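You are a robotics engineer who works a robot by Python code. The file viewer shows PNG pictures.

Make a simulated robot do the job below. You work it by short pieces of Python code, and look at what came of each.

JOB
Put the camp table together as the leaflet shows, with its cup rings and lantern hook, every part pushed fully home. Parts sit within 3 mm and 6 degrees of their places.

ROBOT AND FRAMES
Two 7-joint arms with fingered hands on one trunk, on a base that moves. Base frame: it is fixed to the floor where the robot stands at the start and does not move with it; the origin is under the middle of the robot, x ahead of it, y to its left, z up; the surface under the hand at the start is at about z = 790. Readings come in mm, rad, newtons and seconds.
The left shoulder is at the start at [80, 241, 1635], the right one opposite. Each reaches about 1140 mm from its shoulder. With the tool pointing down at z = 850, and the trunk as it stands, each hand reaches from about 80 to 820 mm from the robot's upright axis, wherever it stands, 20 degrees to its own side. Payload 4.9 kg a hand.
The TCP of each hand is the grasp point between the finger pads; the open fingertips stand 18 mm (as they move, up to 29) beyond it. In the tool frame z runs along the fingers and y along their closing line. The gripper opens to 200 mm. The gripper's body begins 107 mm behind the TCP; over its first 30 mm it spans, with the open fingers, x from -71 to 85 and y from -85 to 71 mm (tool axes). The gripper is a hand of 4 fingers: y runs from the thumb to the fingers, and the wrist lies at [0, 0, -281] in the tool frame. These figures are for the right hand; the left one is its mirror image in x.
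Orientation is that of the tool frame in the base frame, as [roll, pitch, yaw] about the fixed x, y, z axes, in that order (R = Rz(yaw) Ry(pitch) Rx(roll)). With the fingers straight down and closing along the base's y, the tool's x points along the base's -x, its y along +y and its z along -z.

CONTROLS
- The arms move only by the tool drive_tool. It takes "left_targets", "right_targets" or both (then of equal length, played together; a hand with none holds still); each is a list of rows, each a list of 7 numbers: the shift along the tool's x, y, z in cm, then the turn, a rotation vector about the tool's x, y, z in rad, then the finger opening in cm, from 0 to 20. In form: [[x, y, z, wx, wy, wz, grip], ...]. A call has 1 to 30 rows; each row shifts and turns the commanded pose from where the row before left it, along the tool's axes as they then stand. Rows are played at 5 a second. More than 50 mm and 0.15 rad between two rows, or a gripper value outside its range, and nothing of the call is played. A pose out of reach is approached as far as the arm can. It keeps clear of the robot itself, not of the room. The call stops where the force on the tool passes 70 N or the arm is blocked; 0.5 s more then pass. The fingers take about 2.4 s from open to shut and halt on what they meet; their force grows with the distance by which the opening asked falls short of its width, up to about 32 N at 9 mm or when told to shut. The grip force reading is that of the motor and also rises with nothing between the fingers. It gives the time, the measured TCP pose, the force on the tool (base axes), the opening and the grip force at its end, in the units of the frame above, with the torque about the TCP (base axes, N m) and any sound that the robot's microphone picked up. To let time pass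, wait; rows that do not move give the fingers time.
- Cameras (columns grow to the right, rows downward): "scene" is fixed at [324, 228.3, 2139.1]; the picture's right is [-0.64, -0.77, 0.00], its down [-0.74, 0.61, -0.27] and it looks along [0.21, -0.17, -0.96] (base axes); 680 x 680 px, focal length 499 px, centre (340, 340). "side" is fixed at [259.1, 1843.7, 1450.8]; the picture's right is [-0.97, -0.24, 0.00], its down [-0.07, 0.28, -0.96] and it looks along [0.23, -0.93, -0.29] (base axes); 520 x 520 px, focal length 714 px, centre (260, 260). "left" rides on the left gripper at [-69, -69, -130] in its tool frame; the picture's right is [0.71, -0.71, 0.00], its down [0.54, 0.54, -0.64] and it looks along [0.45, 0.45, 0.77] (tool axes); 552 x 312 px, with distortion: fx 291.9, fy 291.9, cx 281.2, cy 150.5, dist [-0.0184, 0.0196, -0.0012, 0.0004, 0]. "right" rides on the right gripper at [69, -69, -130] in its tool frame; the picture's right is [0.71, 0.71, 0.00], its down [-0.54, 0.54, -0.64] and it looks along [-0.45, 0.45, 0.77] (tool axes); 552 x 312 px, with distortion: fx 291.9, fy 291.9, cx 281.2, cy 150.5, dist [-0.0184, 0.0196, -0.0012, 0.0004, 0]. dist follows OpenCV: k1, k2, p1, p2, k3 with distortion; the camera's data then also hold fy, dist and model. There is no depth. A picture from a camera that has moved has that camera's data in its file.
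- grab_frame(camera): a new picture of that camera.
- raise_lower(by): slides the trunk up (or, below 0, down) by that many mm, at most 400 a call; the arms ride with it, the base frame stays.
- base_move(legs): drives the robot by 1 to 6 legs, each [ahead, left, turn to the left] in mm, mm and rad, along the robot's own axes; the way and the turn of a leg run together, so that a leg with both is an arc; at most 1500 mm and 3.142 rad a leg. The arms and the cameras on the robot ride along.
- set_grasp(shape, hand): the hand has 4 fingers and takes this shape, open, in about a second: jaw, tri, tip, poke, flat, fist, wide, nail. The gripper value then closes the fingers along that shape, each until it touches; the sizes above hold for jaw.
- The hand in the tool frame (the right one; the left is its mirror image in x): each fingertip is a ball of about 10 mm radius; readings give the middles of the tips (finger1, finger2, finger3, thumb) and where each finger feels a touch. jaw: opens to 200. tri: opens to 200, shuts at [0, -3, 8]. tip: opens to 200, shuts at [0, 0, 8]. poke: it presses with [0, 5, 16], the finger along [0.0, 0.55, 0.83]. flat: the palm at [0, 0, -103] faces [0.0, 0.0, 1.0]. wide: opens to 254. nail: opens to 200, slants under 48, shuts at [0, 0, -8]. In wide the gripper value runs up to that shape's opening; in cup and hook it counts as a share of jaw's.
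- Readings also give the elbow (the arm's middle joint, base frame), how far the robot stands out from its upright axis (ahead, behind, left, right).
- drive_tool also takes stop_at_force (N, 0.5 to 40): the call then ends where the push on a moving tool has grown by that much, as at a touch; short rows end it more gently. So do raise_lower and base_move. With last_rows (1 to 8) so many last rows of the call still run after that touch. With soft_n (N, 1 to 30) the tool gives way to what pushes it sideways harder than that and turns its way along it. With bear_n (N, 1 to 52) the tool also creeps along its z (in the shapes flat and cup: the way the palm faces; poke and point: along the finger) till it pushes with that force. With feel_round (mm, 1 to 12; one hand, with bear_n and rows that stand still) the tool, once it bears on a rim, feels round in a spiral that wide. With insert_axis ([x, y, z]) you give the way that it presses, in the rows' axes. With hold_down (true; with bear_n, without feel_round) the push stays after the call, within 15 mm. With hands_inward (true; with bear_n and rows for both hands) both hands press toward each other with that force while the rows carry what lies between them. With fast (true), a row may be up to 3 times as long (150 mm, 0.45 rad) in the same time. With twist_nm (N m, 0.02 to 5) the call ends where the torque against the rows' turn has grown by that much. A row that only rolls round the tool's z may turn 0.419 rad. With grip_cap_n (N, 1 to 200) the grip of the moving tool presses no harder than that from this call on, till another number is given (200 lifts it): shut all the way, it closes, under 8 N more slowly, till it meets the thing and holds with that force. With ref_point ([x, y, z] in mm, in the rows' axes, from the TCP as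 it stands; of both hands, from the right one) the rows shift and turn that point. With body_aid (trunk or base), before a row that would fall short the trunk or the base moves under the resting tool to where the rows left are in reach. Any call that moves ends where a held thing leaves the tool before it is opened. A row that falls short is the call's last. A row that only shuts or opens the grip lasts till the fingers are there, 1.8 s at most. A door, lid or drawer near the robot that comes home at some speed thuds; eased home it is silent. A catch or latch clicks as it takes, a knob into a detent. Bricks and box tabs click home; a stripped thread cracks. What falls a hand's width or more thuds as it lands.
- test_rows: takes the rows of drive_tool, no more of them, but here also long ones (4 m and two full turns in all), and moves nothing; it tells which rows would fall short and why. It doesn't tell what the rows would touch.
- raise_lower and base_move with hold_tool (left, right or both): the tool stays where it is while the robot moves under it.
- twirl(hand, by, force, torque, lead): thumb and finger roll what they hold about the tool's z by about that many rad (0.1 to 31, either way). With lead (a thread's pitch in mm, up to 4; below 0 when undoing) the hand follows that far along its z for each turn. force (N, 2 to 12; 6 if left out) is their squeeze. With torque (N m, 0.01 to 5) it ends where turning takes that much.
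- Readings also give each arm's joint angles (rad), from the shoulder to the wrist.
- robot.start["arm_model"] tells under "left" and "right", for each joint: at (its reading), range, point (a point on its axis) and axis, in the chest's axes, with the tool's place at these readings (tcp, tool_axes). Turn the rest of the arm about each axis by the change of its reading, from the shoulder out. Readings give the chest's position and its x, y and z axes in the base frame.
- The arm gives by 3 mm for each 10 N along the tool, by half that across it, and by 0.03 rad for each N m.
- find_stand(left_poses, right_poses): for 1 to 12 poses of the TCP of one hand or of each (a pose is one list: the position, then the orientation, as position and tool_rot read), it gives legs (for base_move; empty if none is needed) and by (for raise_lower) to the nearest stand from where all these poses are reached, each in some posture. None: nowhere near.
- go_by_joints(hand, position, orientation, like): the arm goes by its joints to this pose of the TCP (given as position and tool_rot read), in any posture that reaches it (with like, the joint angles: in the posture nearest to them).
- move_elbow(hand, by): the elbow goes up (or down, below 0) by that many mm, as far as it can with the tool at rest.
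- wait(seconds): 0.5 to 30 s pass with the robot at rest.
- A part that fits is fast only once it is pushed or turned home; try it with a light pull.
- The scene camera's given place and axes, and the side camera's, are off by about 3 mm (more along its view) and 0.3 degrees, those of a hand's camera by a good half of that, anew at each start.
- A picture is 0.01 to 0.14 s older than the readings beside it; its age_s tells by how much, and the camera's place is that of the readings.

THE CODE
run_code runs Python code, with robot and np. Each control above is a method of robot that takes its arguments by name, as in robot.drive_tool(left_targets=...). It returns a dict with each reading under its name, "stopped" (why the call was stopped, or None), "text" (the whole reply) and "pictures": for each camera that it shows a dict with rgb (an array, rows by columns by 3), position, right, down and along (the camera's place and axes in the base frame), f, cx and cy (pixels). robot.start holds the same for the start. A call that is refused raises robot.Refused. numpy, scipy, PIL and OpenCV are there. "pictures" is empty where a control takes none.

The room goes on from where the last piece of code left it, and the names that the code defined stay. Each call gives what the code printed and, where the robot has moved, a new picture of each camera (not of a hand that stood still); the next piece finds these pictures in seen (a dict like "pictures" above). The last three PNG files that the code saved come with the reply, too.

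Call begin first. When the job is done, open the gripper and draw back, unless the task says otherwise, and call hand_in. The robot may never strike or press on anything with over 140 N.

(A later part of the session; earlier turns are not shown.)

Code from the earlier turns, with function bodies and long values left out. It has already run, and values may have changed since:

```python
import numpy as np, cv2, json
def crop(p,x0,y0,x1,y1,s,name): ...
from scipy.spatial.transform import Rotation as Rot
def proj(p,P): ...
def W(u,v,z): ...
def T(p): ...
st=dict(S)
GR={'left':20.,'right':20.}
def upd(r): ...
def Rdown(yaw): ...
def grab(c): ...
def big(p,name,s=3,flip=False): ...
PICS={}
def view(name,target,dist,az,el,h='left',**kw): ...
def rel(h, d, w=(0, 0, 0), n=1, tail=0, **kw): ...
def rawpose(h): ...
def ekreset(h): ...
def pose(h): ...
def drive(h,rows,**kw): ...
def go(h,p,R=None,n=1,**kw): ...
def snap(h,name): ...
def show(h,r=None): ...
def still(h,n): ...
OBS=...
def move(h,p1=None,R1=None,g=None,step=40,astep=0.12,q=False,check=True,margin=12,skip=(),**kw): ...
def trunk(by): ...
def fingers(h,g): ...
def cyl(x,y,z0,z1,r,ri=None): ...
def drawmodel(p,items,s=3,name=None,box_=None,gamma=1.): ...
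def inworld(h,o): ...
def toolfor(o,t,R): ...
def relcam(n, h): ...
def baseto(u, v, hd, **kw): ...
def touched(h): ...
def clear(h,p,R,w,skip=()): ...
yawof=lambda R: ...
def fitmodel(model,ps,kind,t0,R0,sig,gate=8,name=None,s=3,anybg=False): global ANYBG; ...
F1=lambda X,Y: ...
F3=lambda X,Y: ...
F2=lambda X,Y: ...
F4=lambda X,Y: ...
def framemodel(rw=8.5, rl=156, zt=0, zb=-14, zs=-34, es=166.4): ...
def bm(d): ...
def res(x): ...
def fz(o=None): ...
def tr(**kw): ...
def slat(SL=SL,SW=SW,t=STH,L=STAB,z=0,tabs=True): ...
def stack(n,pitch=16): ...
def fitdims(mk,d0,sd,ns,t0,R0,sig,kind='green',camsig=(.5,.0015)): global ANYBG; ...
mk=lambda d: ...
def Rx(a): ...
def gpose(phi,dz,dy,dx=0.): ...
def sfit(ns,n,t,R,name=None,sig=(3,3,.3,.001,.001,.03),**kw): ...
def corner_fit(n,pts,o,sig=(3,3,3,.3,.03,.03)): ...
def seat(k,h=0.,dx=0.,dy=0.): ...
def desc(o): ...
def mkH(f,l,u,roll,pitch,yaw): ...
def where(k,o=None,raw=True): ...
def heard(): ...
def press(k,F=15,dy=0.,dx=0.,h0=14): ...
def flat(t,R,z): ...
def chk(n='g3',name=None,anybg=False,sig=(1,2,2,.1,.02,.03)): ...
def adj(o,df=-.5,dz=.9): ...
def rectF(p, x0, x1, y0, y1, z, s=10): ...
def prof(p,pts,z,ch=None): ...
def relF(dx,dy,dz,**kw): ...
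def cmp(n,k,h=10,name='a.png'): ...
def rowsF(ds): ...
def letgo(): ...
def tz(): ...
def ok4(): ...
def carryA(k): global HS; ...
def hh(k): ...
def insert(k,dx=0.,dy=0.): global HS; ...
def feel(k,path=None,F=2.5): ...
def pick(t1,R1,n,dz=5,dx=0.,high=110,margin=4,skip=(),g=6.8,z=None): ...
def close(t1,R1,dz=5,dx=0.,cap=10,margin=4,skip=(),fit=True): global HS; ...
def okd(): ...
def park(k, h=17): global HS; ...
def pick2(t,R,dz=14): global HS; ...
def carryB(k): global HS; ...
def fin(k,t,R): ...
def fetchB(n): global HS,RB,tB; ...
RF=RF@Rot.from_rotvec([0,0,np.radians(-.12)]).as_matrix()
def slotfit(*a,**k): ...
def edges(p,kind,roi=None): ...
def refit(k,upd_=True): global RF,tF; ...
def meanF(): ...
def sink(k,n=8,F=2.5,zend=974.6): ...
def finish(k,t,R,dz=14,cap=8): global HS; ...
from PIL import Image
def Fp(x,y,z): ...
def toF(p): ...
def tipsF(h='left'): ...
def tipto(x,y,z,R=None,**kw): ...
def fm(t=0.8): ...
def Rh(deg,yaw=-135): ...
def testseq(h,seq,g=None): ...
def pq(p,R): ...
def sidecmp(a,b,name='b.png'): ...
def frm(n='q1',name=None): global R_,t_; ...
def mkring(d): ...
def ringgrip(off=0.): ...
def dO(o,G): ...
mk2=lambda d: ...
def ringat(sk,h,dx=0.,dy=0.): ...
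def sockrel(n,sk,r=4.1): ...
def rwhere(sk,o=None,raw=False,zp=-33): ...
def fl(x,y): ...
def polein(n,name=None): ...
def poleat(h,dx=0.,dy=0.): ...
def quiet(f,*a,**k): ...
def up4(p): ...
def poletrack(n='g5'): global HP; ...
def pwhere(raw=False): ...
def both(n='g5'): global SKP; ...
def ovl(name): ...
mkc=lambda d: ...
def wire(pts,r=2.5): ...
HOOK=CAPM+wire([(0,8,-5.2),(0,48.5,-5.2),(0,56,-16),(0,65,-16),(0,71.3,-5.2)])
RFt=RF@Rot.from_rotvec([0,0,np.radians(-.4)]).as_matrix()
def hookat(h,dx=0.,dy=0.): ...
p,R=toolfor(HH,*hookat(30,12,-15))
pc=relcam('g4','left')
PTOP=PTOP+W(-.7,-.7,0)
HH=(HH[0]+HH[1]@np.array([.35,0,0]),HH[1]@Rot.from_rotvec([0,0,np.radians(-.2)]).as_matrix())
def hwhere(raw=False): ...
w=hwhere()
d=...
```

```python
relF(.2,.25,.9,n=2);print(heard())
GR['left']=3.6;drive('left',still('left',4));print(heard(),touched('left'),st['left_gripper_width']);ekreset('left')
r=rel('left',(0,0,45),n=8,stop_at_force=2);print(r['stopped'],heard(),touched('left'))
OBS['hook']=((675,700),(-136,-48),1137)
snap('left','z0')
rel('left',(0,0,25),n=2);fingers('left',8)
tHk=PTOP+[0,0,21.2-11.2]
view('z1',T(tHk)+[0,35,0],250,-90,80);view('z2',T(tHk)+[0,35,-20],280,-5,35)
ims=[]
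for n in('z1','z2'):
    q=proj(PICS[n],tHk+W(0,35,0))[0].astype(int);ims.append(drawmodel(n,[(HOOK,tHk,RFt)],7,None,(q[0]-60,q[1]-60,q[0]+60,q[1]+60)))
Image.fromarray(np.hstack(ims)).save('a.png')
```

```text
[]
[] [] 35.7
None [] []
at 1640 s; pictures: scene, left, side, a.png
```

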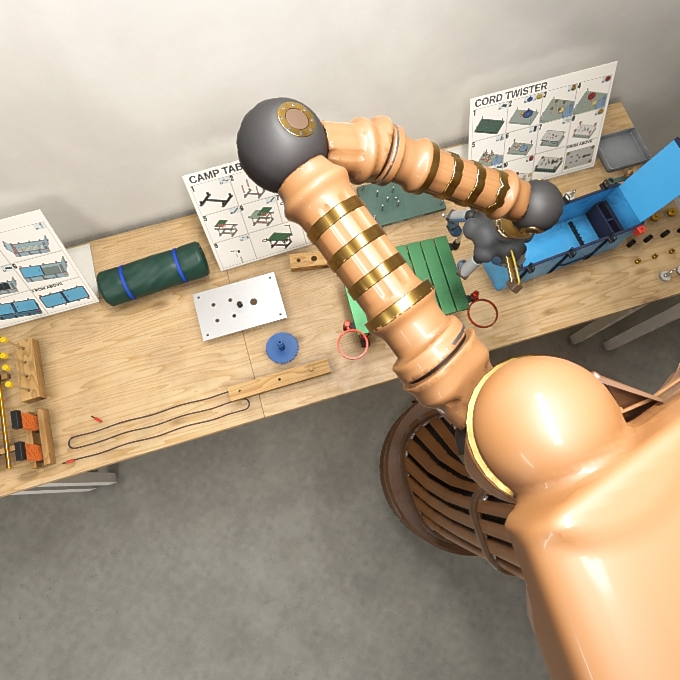

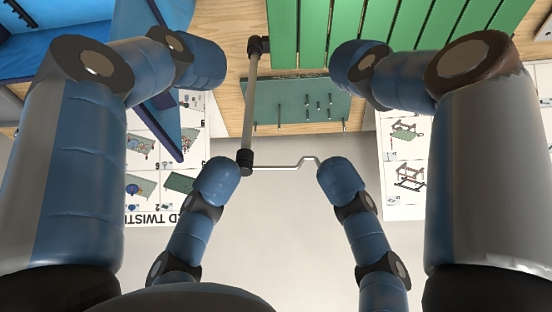

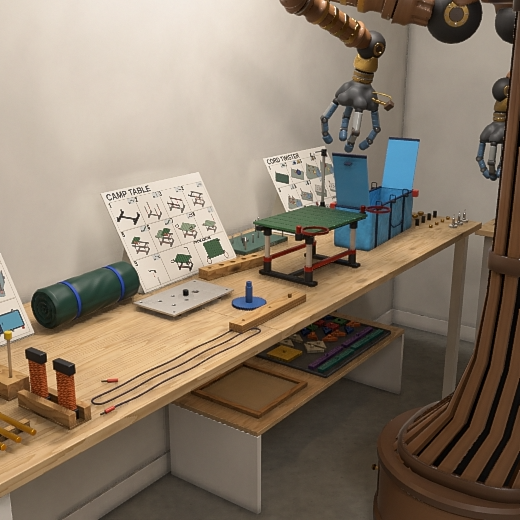

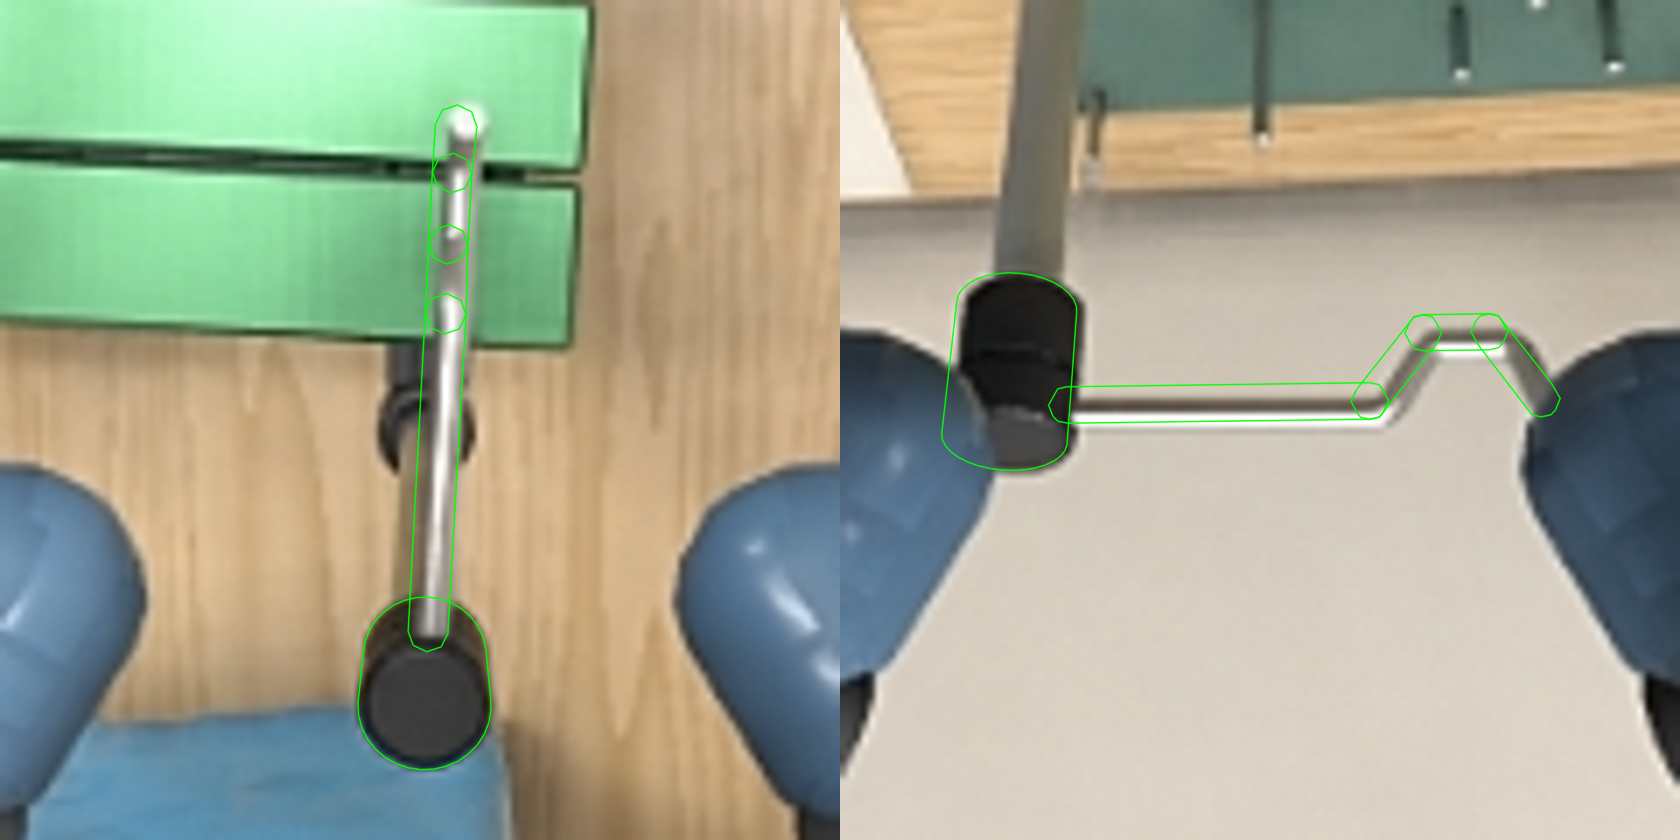

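```python
move('left',W(520,-60,1220),q=True)
baseto(-60,-20,0)
fingers('left',16)
view('f0',(600,45,940),470,0,18);print(T(pose('left')[0]));big(PICS['f0'],'a.png',3,flip=True)
view('f1',(545,45,890),330,0,12);print(T(pose('left')[0]));big(PICS['f1'],'b.png',3,flip=True)
crop(grab('side'),235,135,415,300,7,'c.png')
```

```text
Traceback (most recent call last):
  File "code231", line 1, in <module>
    move('left',W(520,-60,1220),q=True)
    ~~~~^^^^^^^^^^^^^^^^^^^^^^^^^^^^^^^
  File "code37", line 34, in move
    if 'every row is in reach' not in t['text']: raise RuntimeError(t['text'])
                                                 ^^^^^^^^^^^^^^^^^^^^^^^^^^^^^
RuntimeError: left hand would fall short: row 2 (row 2: joint 4 at its end (1 is at the shoulder); short by 20.0 mm and 0.0 rad; the last pose is in reach with the trunk moved by 100.0 mm; with body_aid the robot looks for a place from which the rows are in reach)
left fingertips at the last pose, as now bent (base frame): [[412.0, -272.0, 1203.0], [472.0, -303.0, 1222.0], [504.0, -241.0, 1221.0], [445.0, -209.0, 1203.0]]
at 1640 s; pictures: scene, side
```

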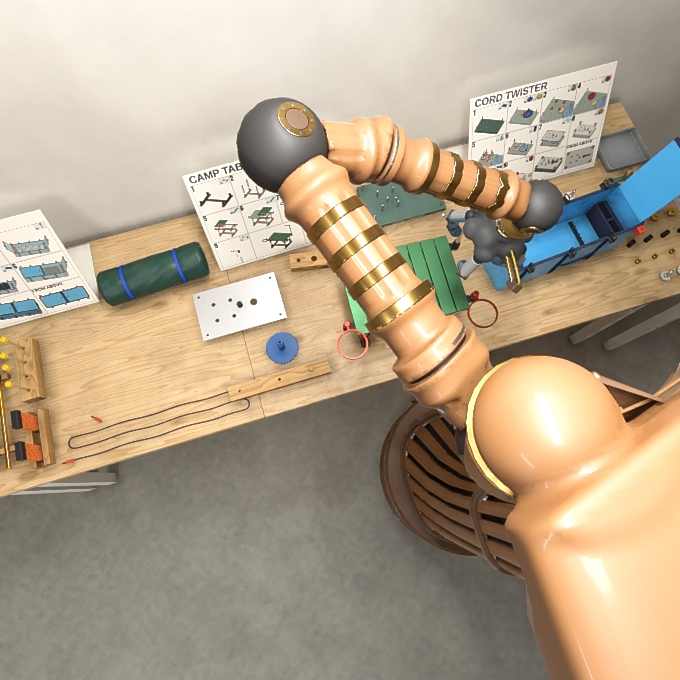

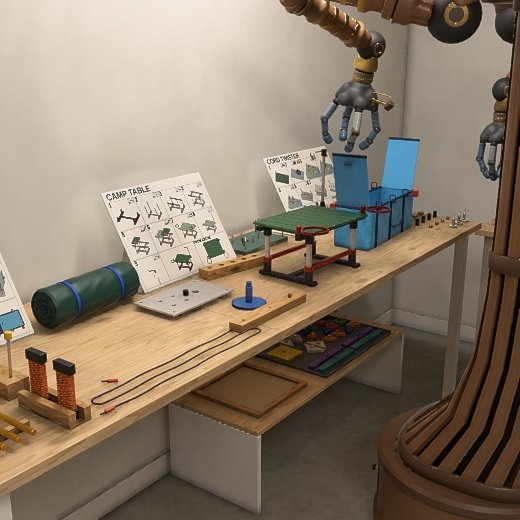

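```python
show('left');trunk(50)
baseto(-280,-60,0)
trunk(-100);show('left')
fingers('left',16)
for n,tg,d,el,fn in(('f0',(600,45,960),520,18,'a.png'),('f1',(545,45,885),340,14,'b.png')):
    try:
        view(n,tg,d,0,el);print(T(pose('left')[0]));big(PICS[n],fn,3,flip=True)
    except Exception as e: print(e)
crop(grab('side'),235,135,415,300,7,'c.png')
```

```text
left t 1640.3 uvz [ 584.87  -81.94 1173.6 ] est [ 585.26  -82.07 1173.79] zax [0.259, -0.024, -0.966] yaw -141.0 F [ 0.47 -0.35  0.8 ] M [ 0.02  0.02 -0.01] w 80.2 gf 0.2  
trunk [62.6, -154.7, 1561.0] None
base uv [-277.67  -59.4 ] -0.05729577951308237 None
trunk [-277.4, 48.1, 1462.3] None
left t 1646.3 uvz [ 192.97  -27.06 1125.5 ] est [ 192.97  -27.06 1125.5 ] zax [0.258, -0.028, -0.966] yaw -141.1 F [-0.54 -0.01  0.3 ] M [-0.    0.01 -0.01] w 80.2 gf 0.1  
[ 257.07   45.41 1061.85]
[370.13  46.08 918.91]
at 1651 s; pictures: scene, right, left, side, a.png, b.png, c.png
```

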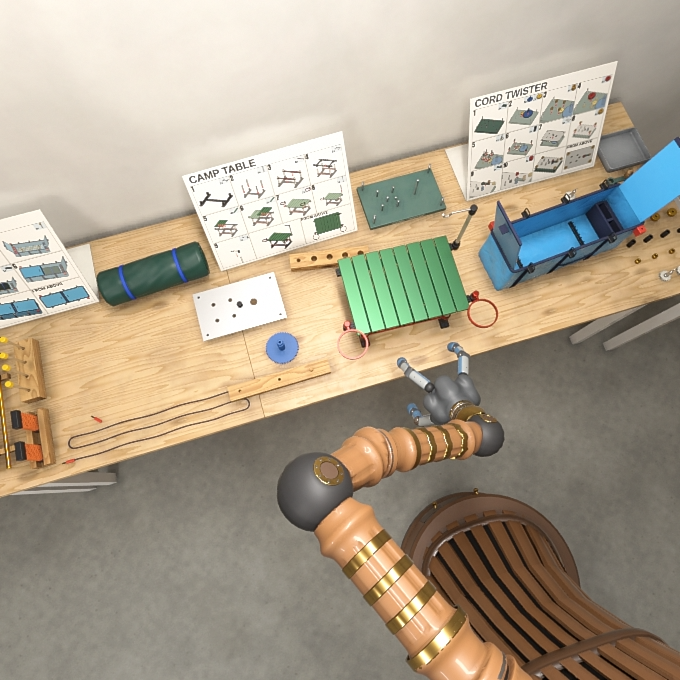

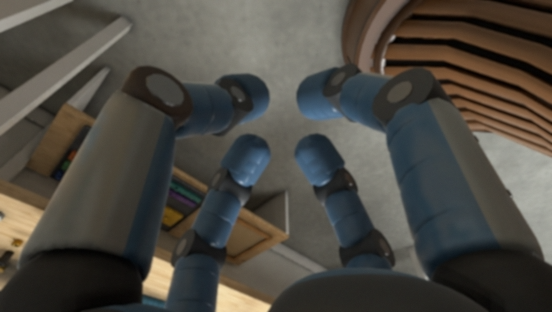

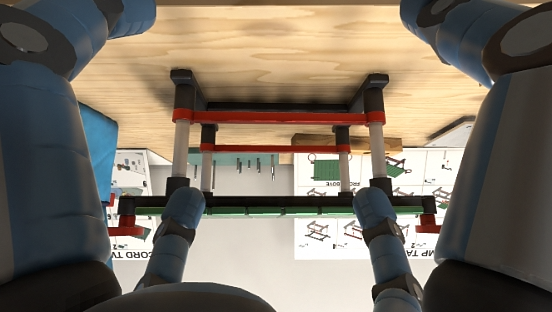

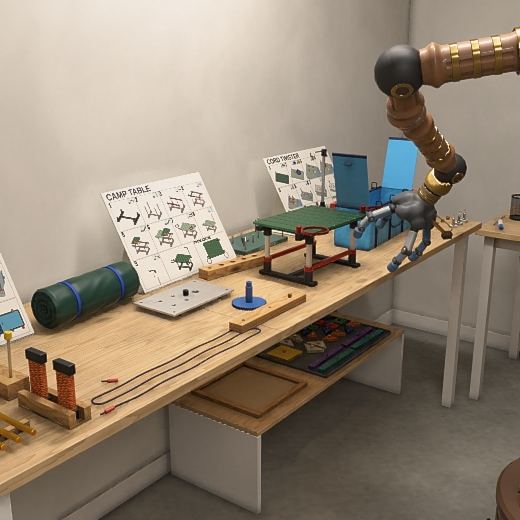

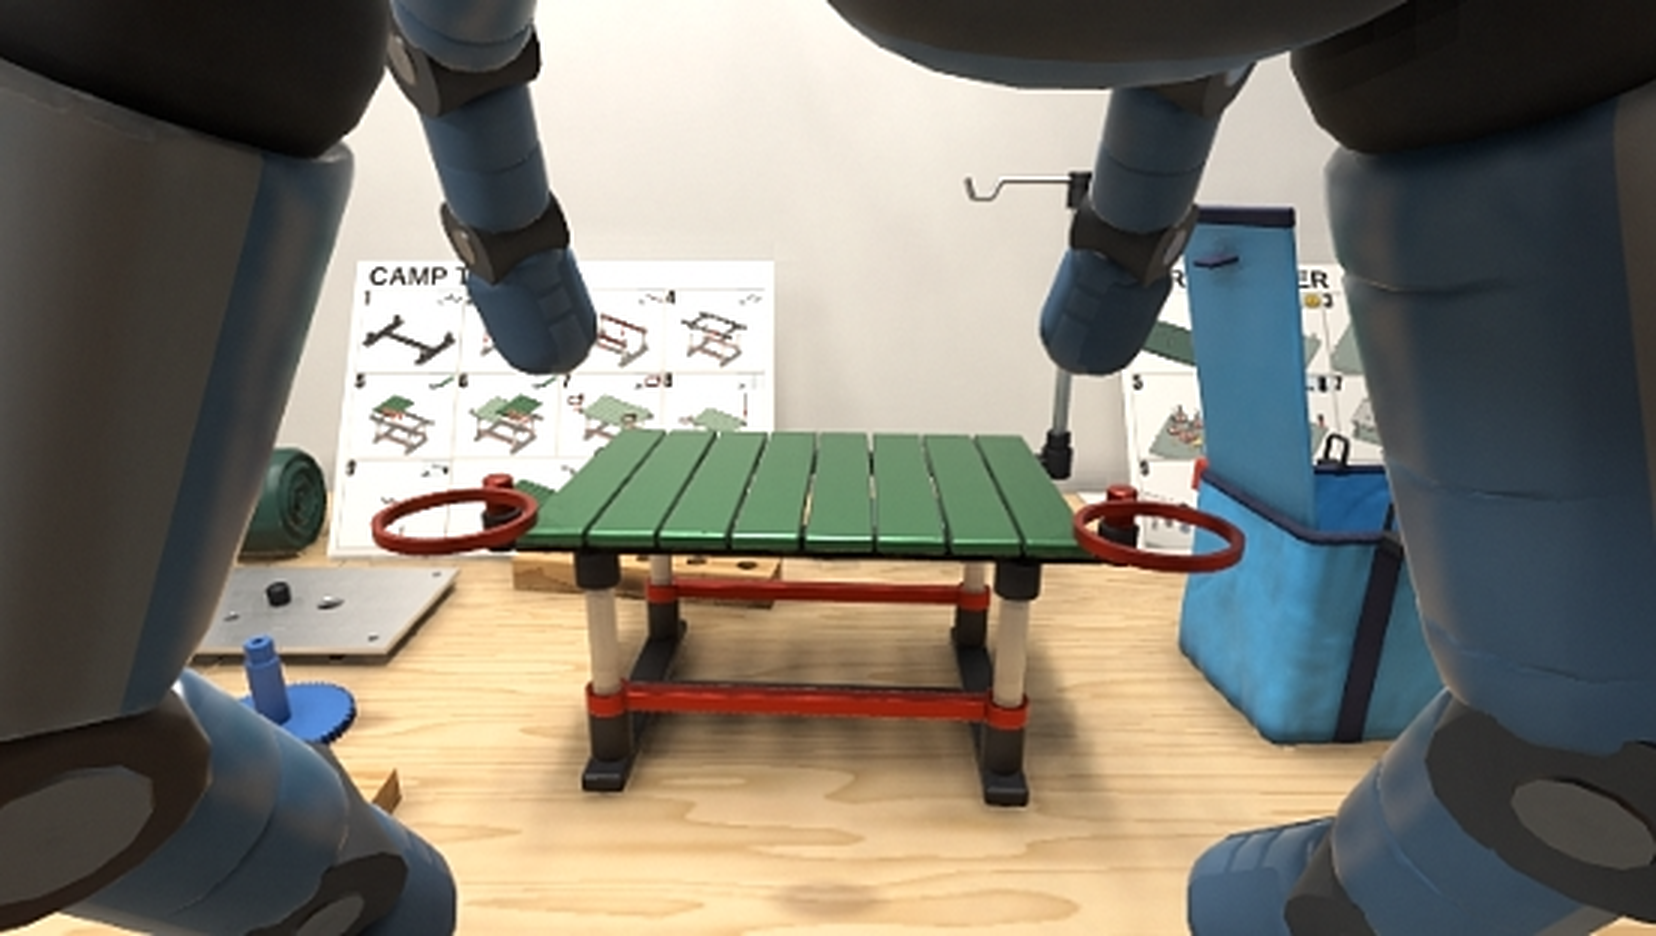

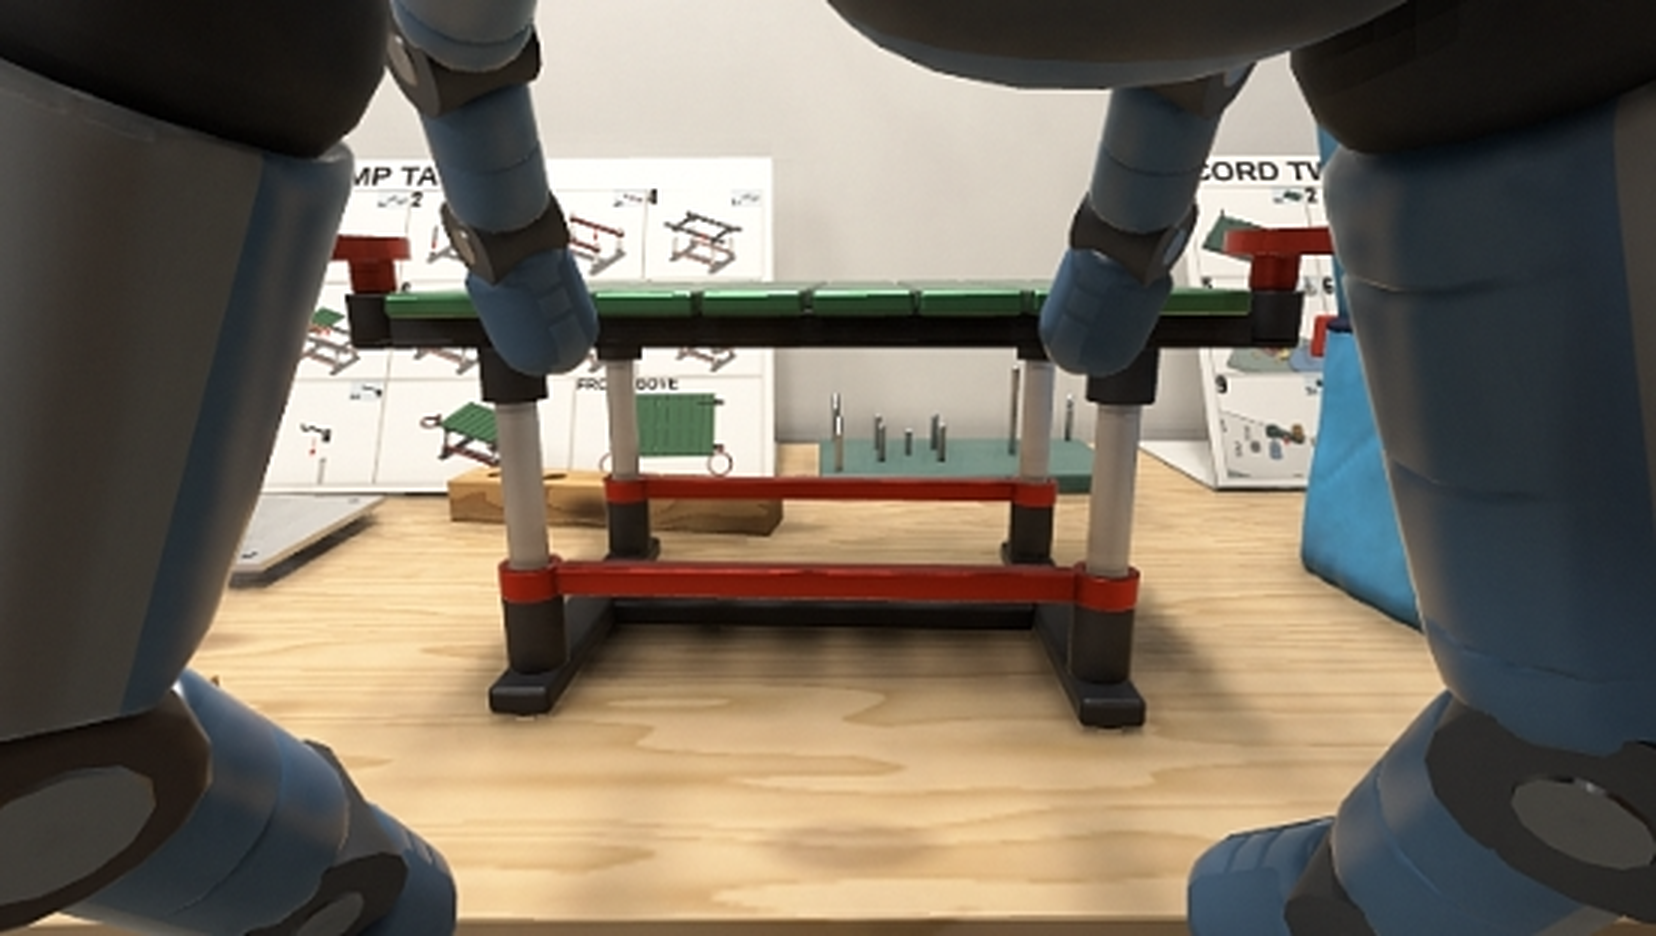

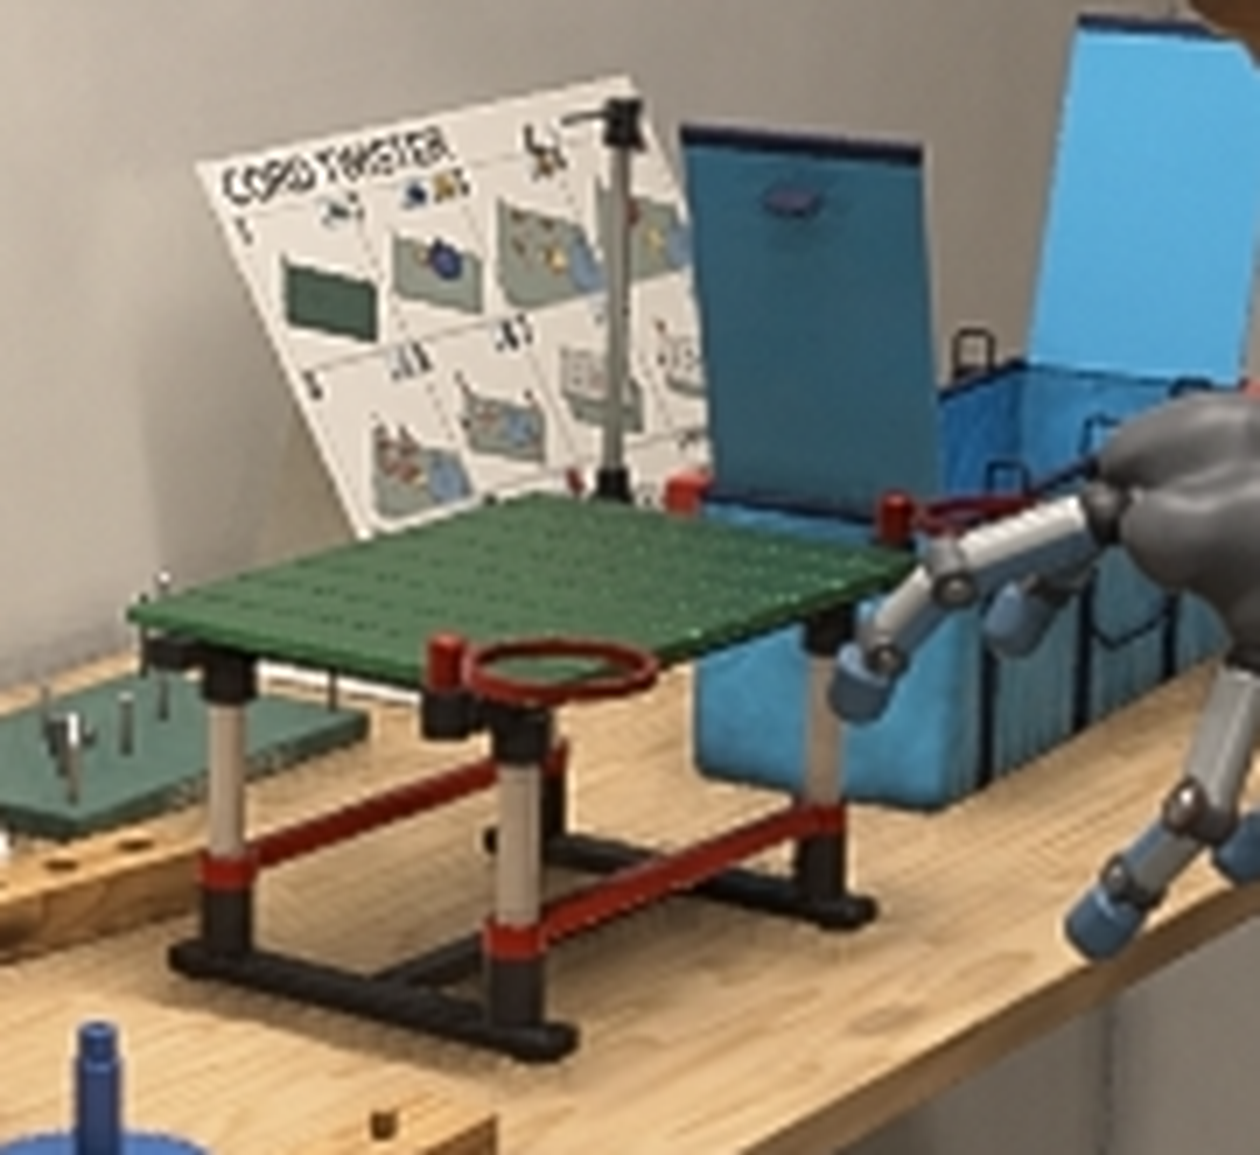

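```python
move('left',W(230,120,1060),Rdown(np.radians(-135)),q=True)
GR['right']=12.0;drive('right',still('right',8));print(st['right_gripper_width'],st['left_gripper_width'])
upd(robot.wait(seconds=2));print(heard())
a=robot.start['pictures']['side']['rgb'];b=grab('side')['rgb']
im=np.hstack([a[120:440],b[120:440]]).astype(np.uint8);Image.fromarray(im).resize((im.shape[1]*2,im.shape[0]*2),Image.BICUBIC).save('a.png')
a=robot.start['pictures']['scene']['rgb'];b=grab('scene')['rgb']
im=np.vstack([a[50:490],b[50:490]]).astype(np.uint8);Image.fromarray(im).resize((im.shape[1]*3//2,im.shape[0]*3//2),Image.BICUBIC).save('b.png')
```

```text
119.2 158.6
[]
at 1658 s; pictures: scene, right, left, side, b.png
```

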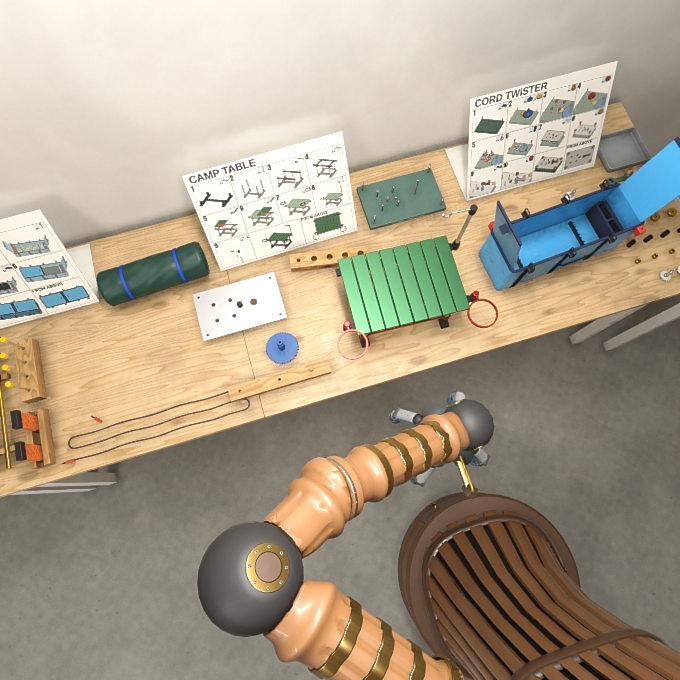

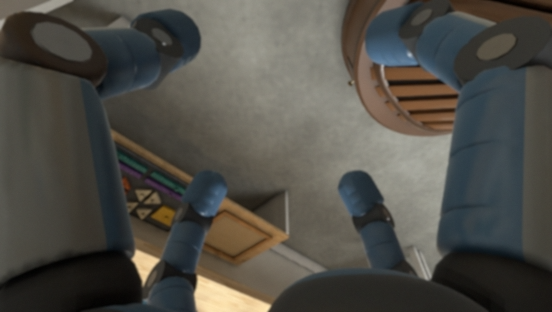

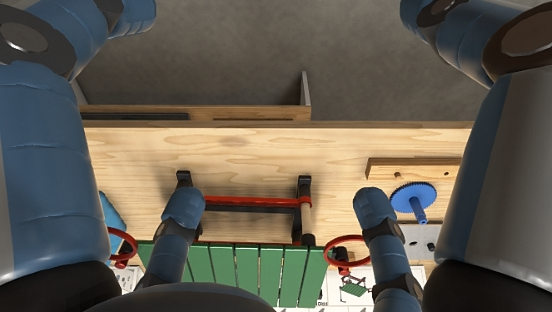

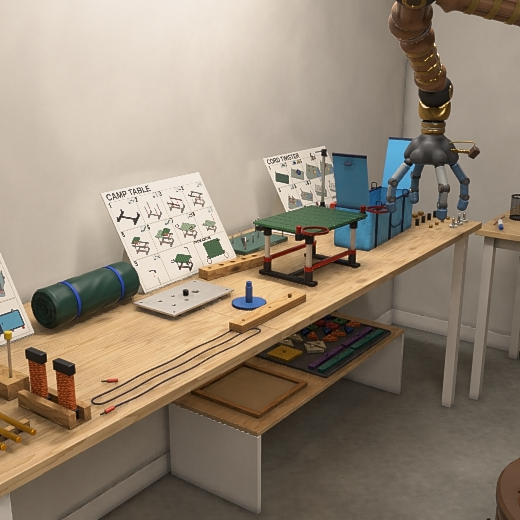

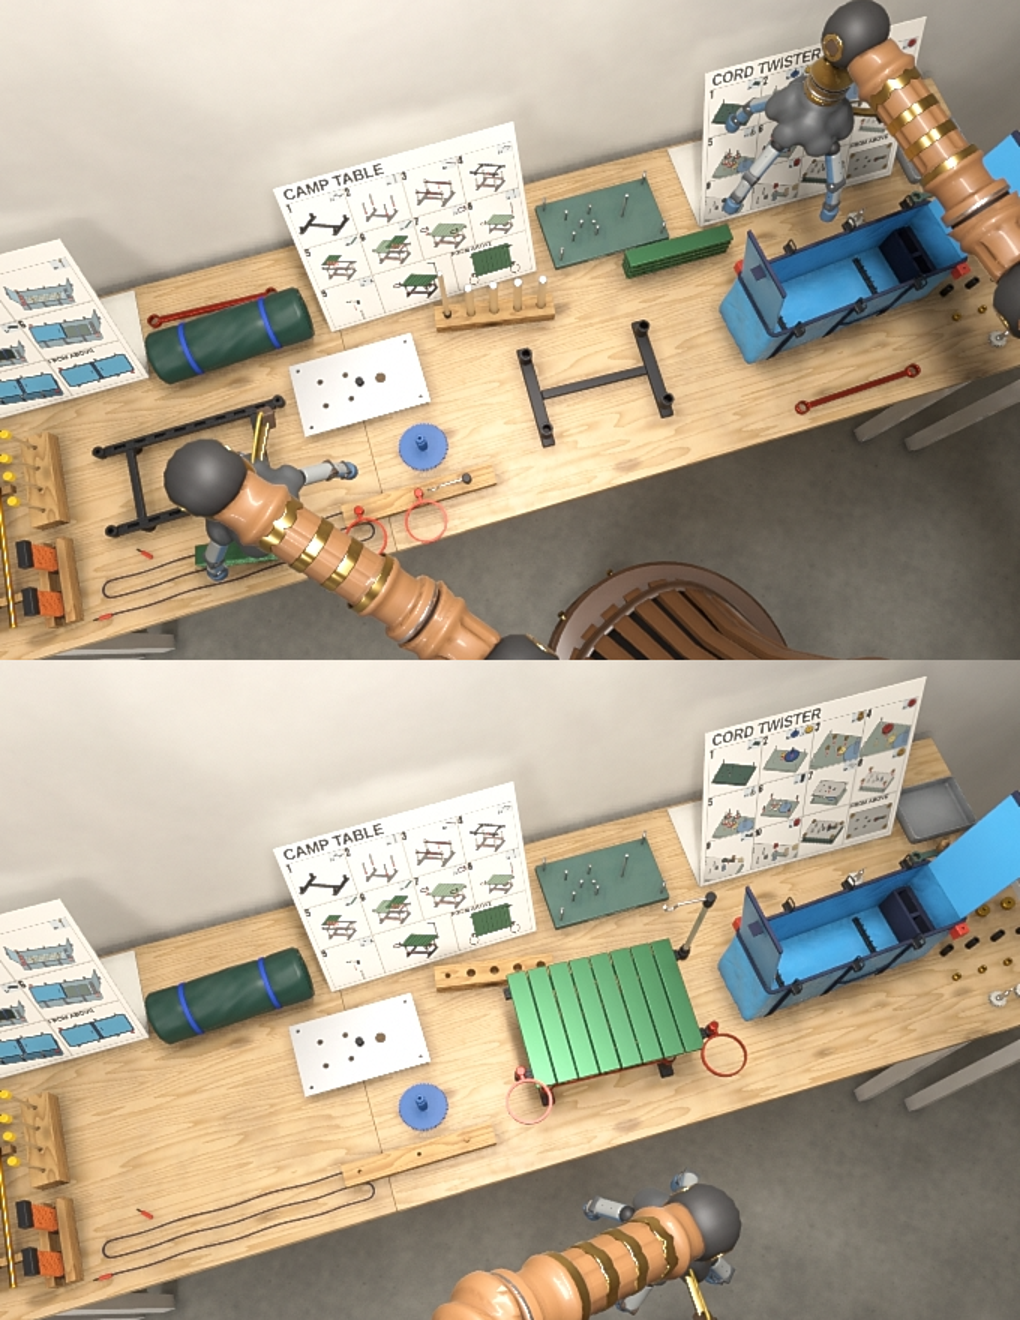

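Request:
hand_in()

```text
Handed in.
```

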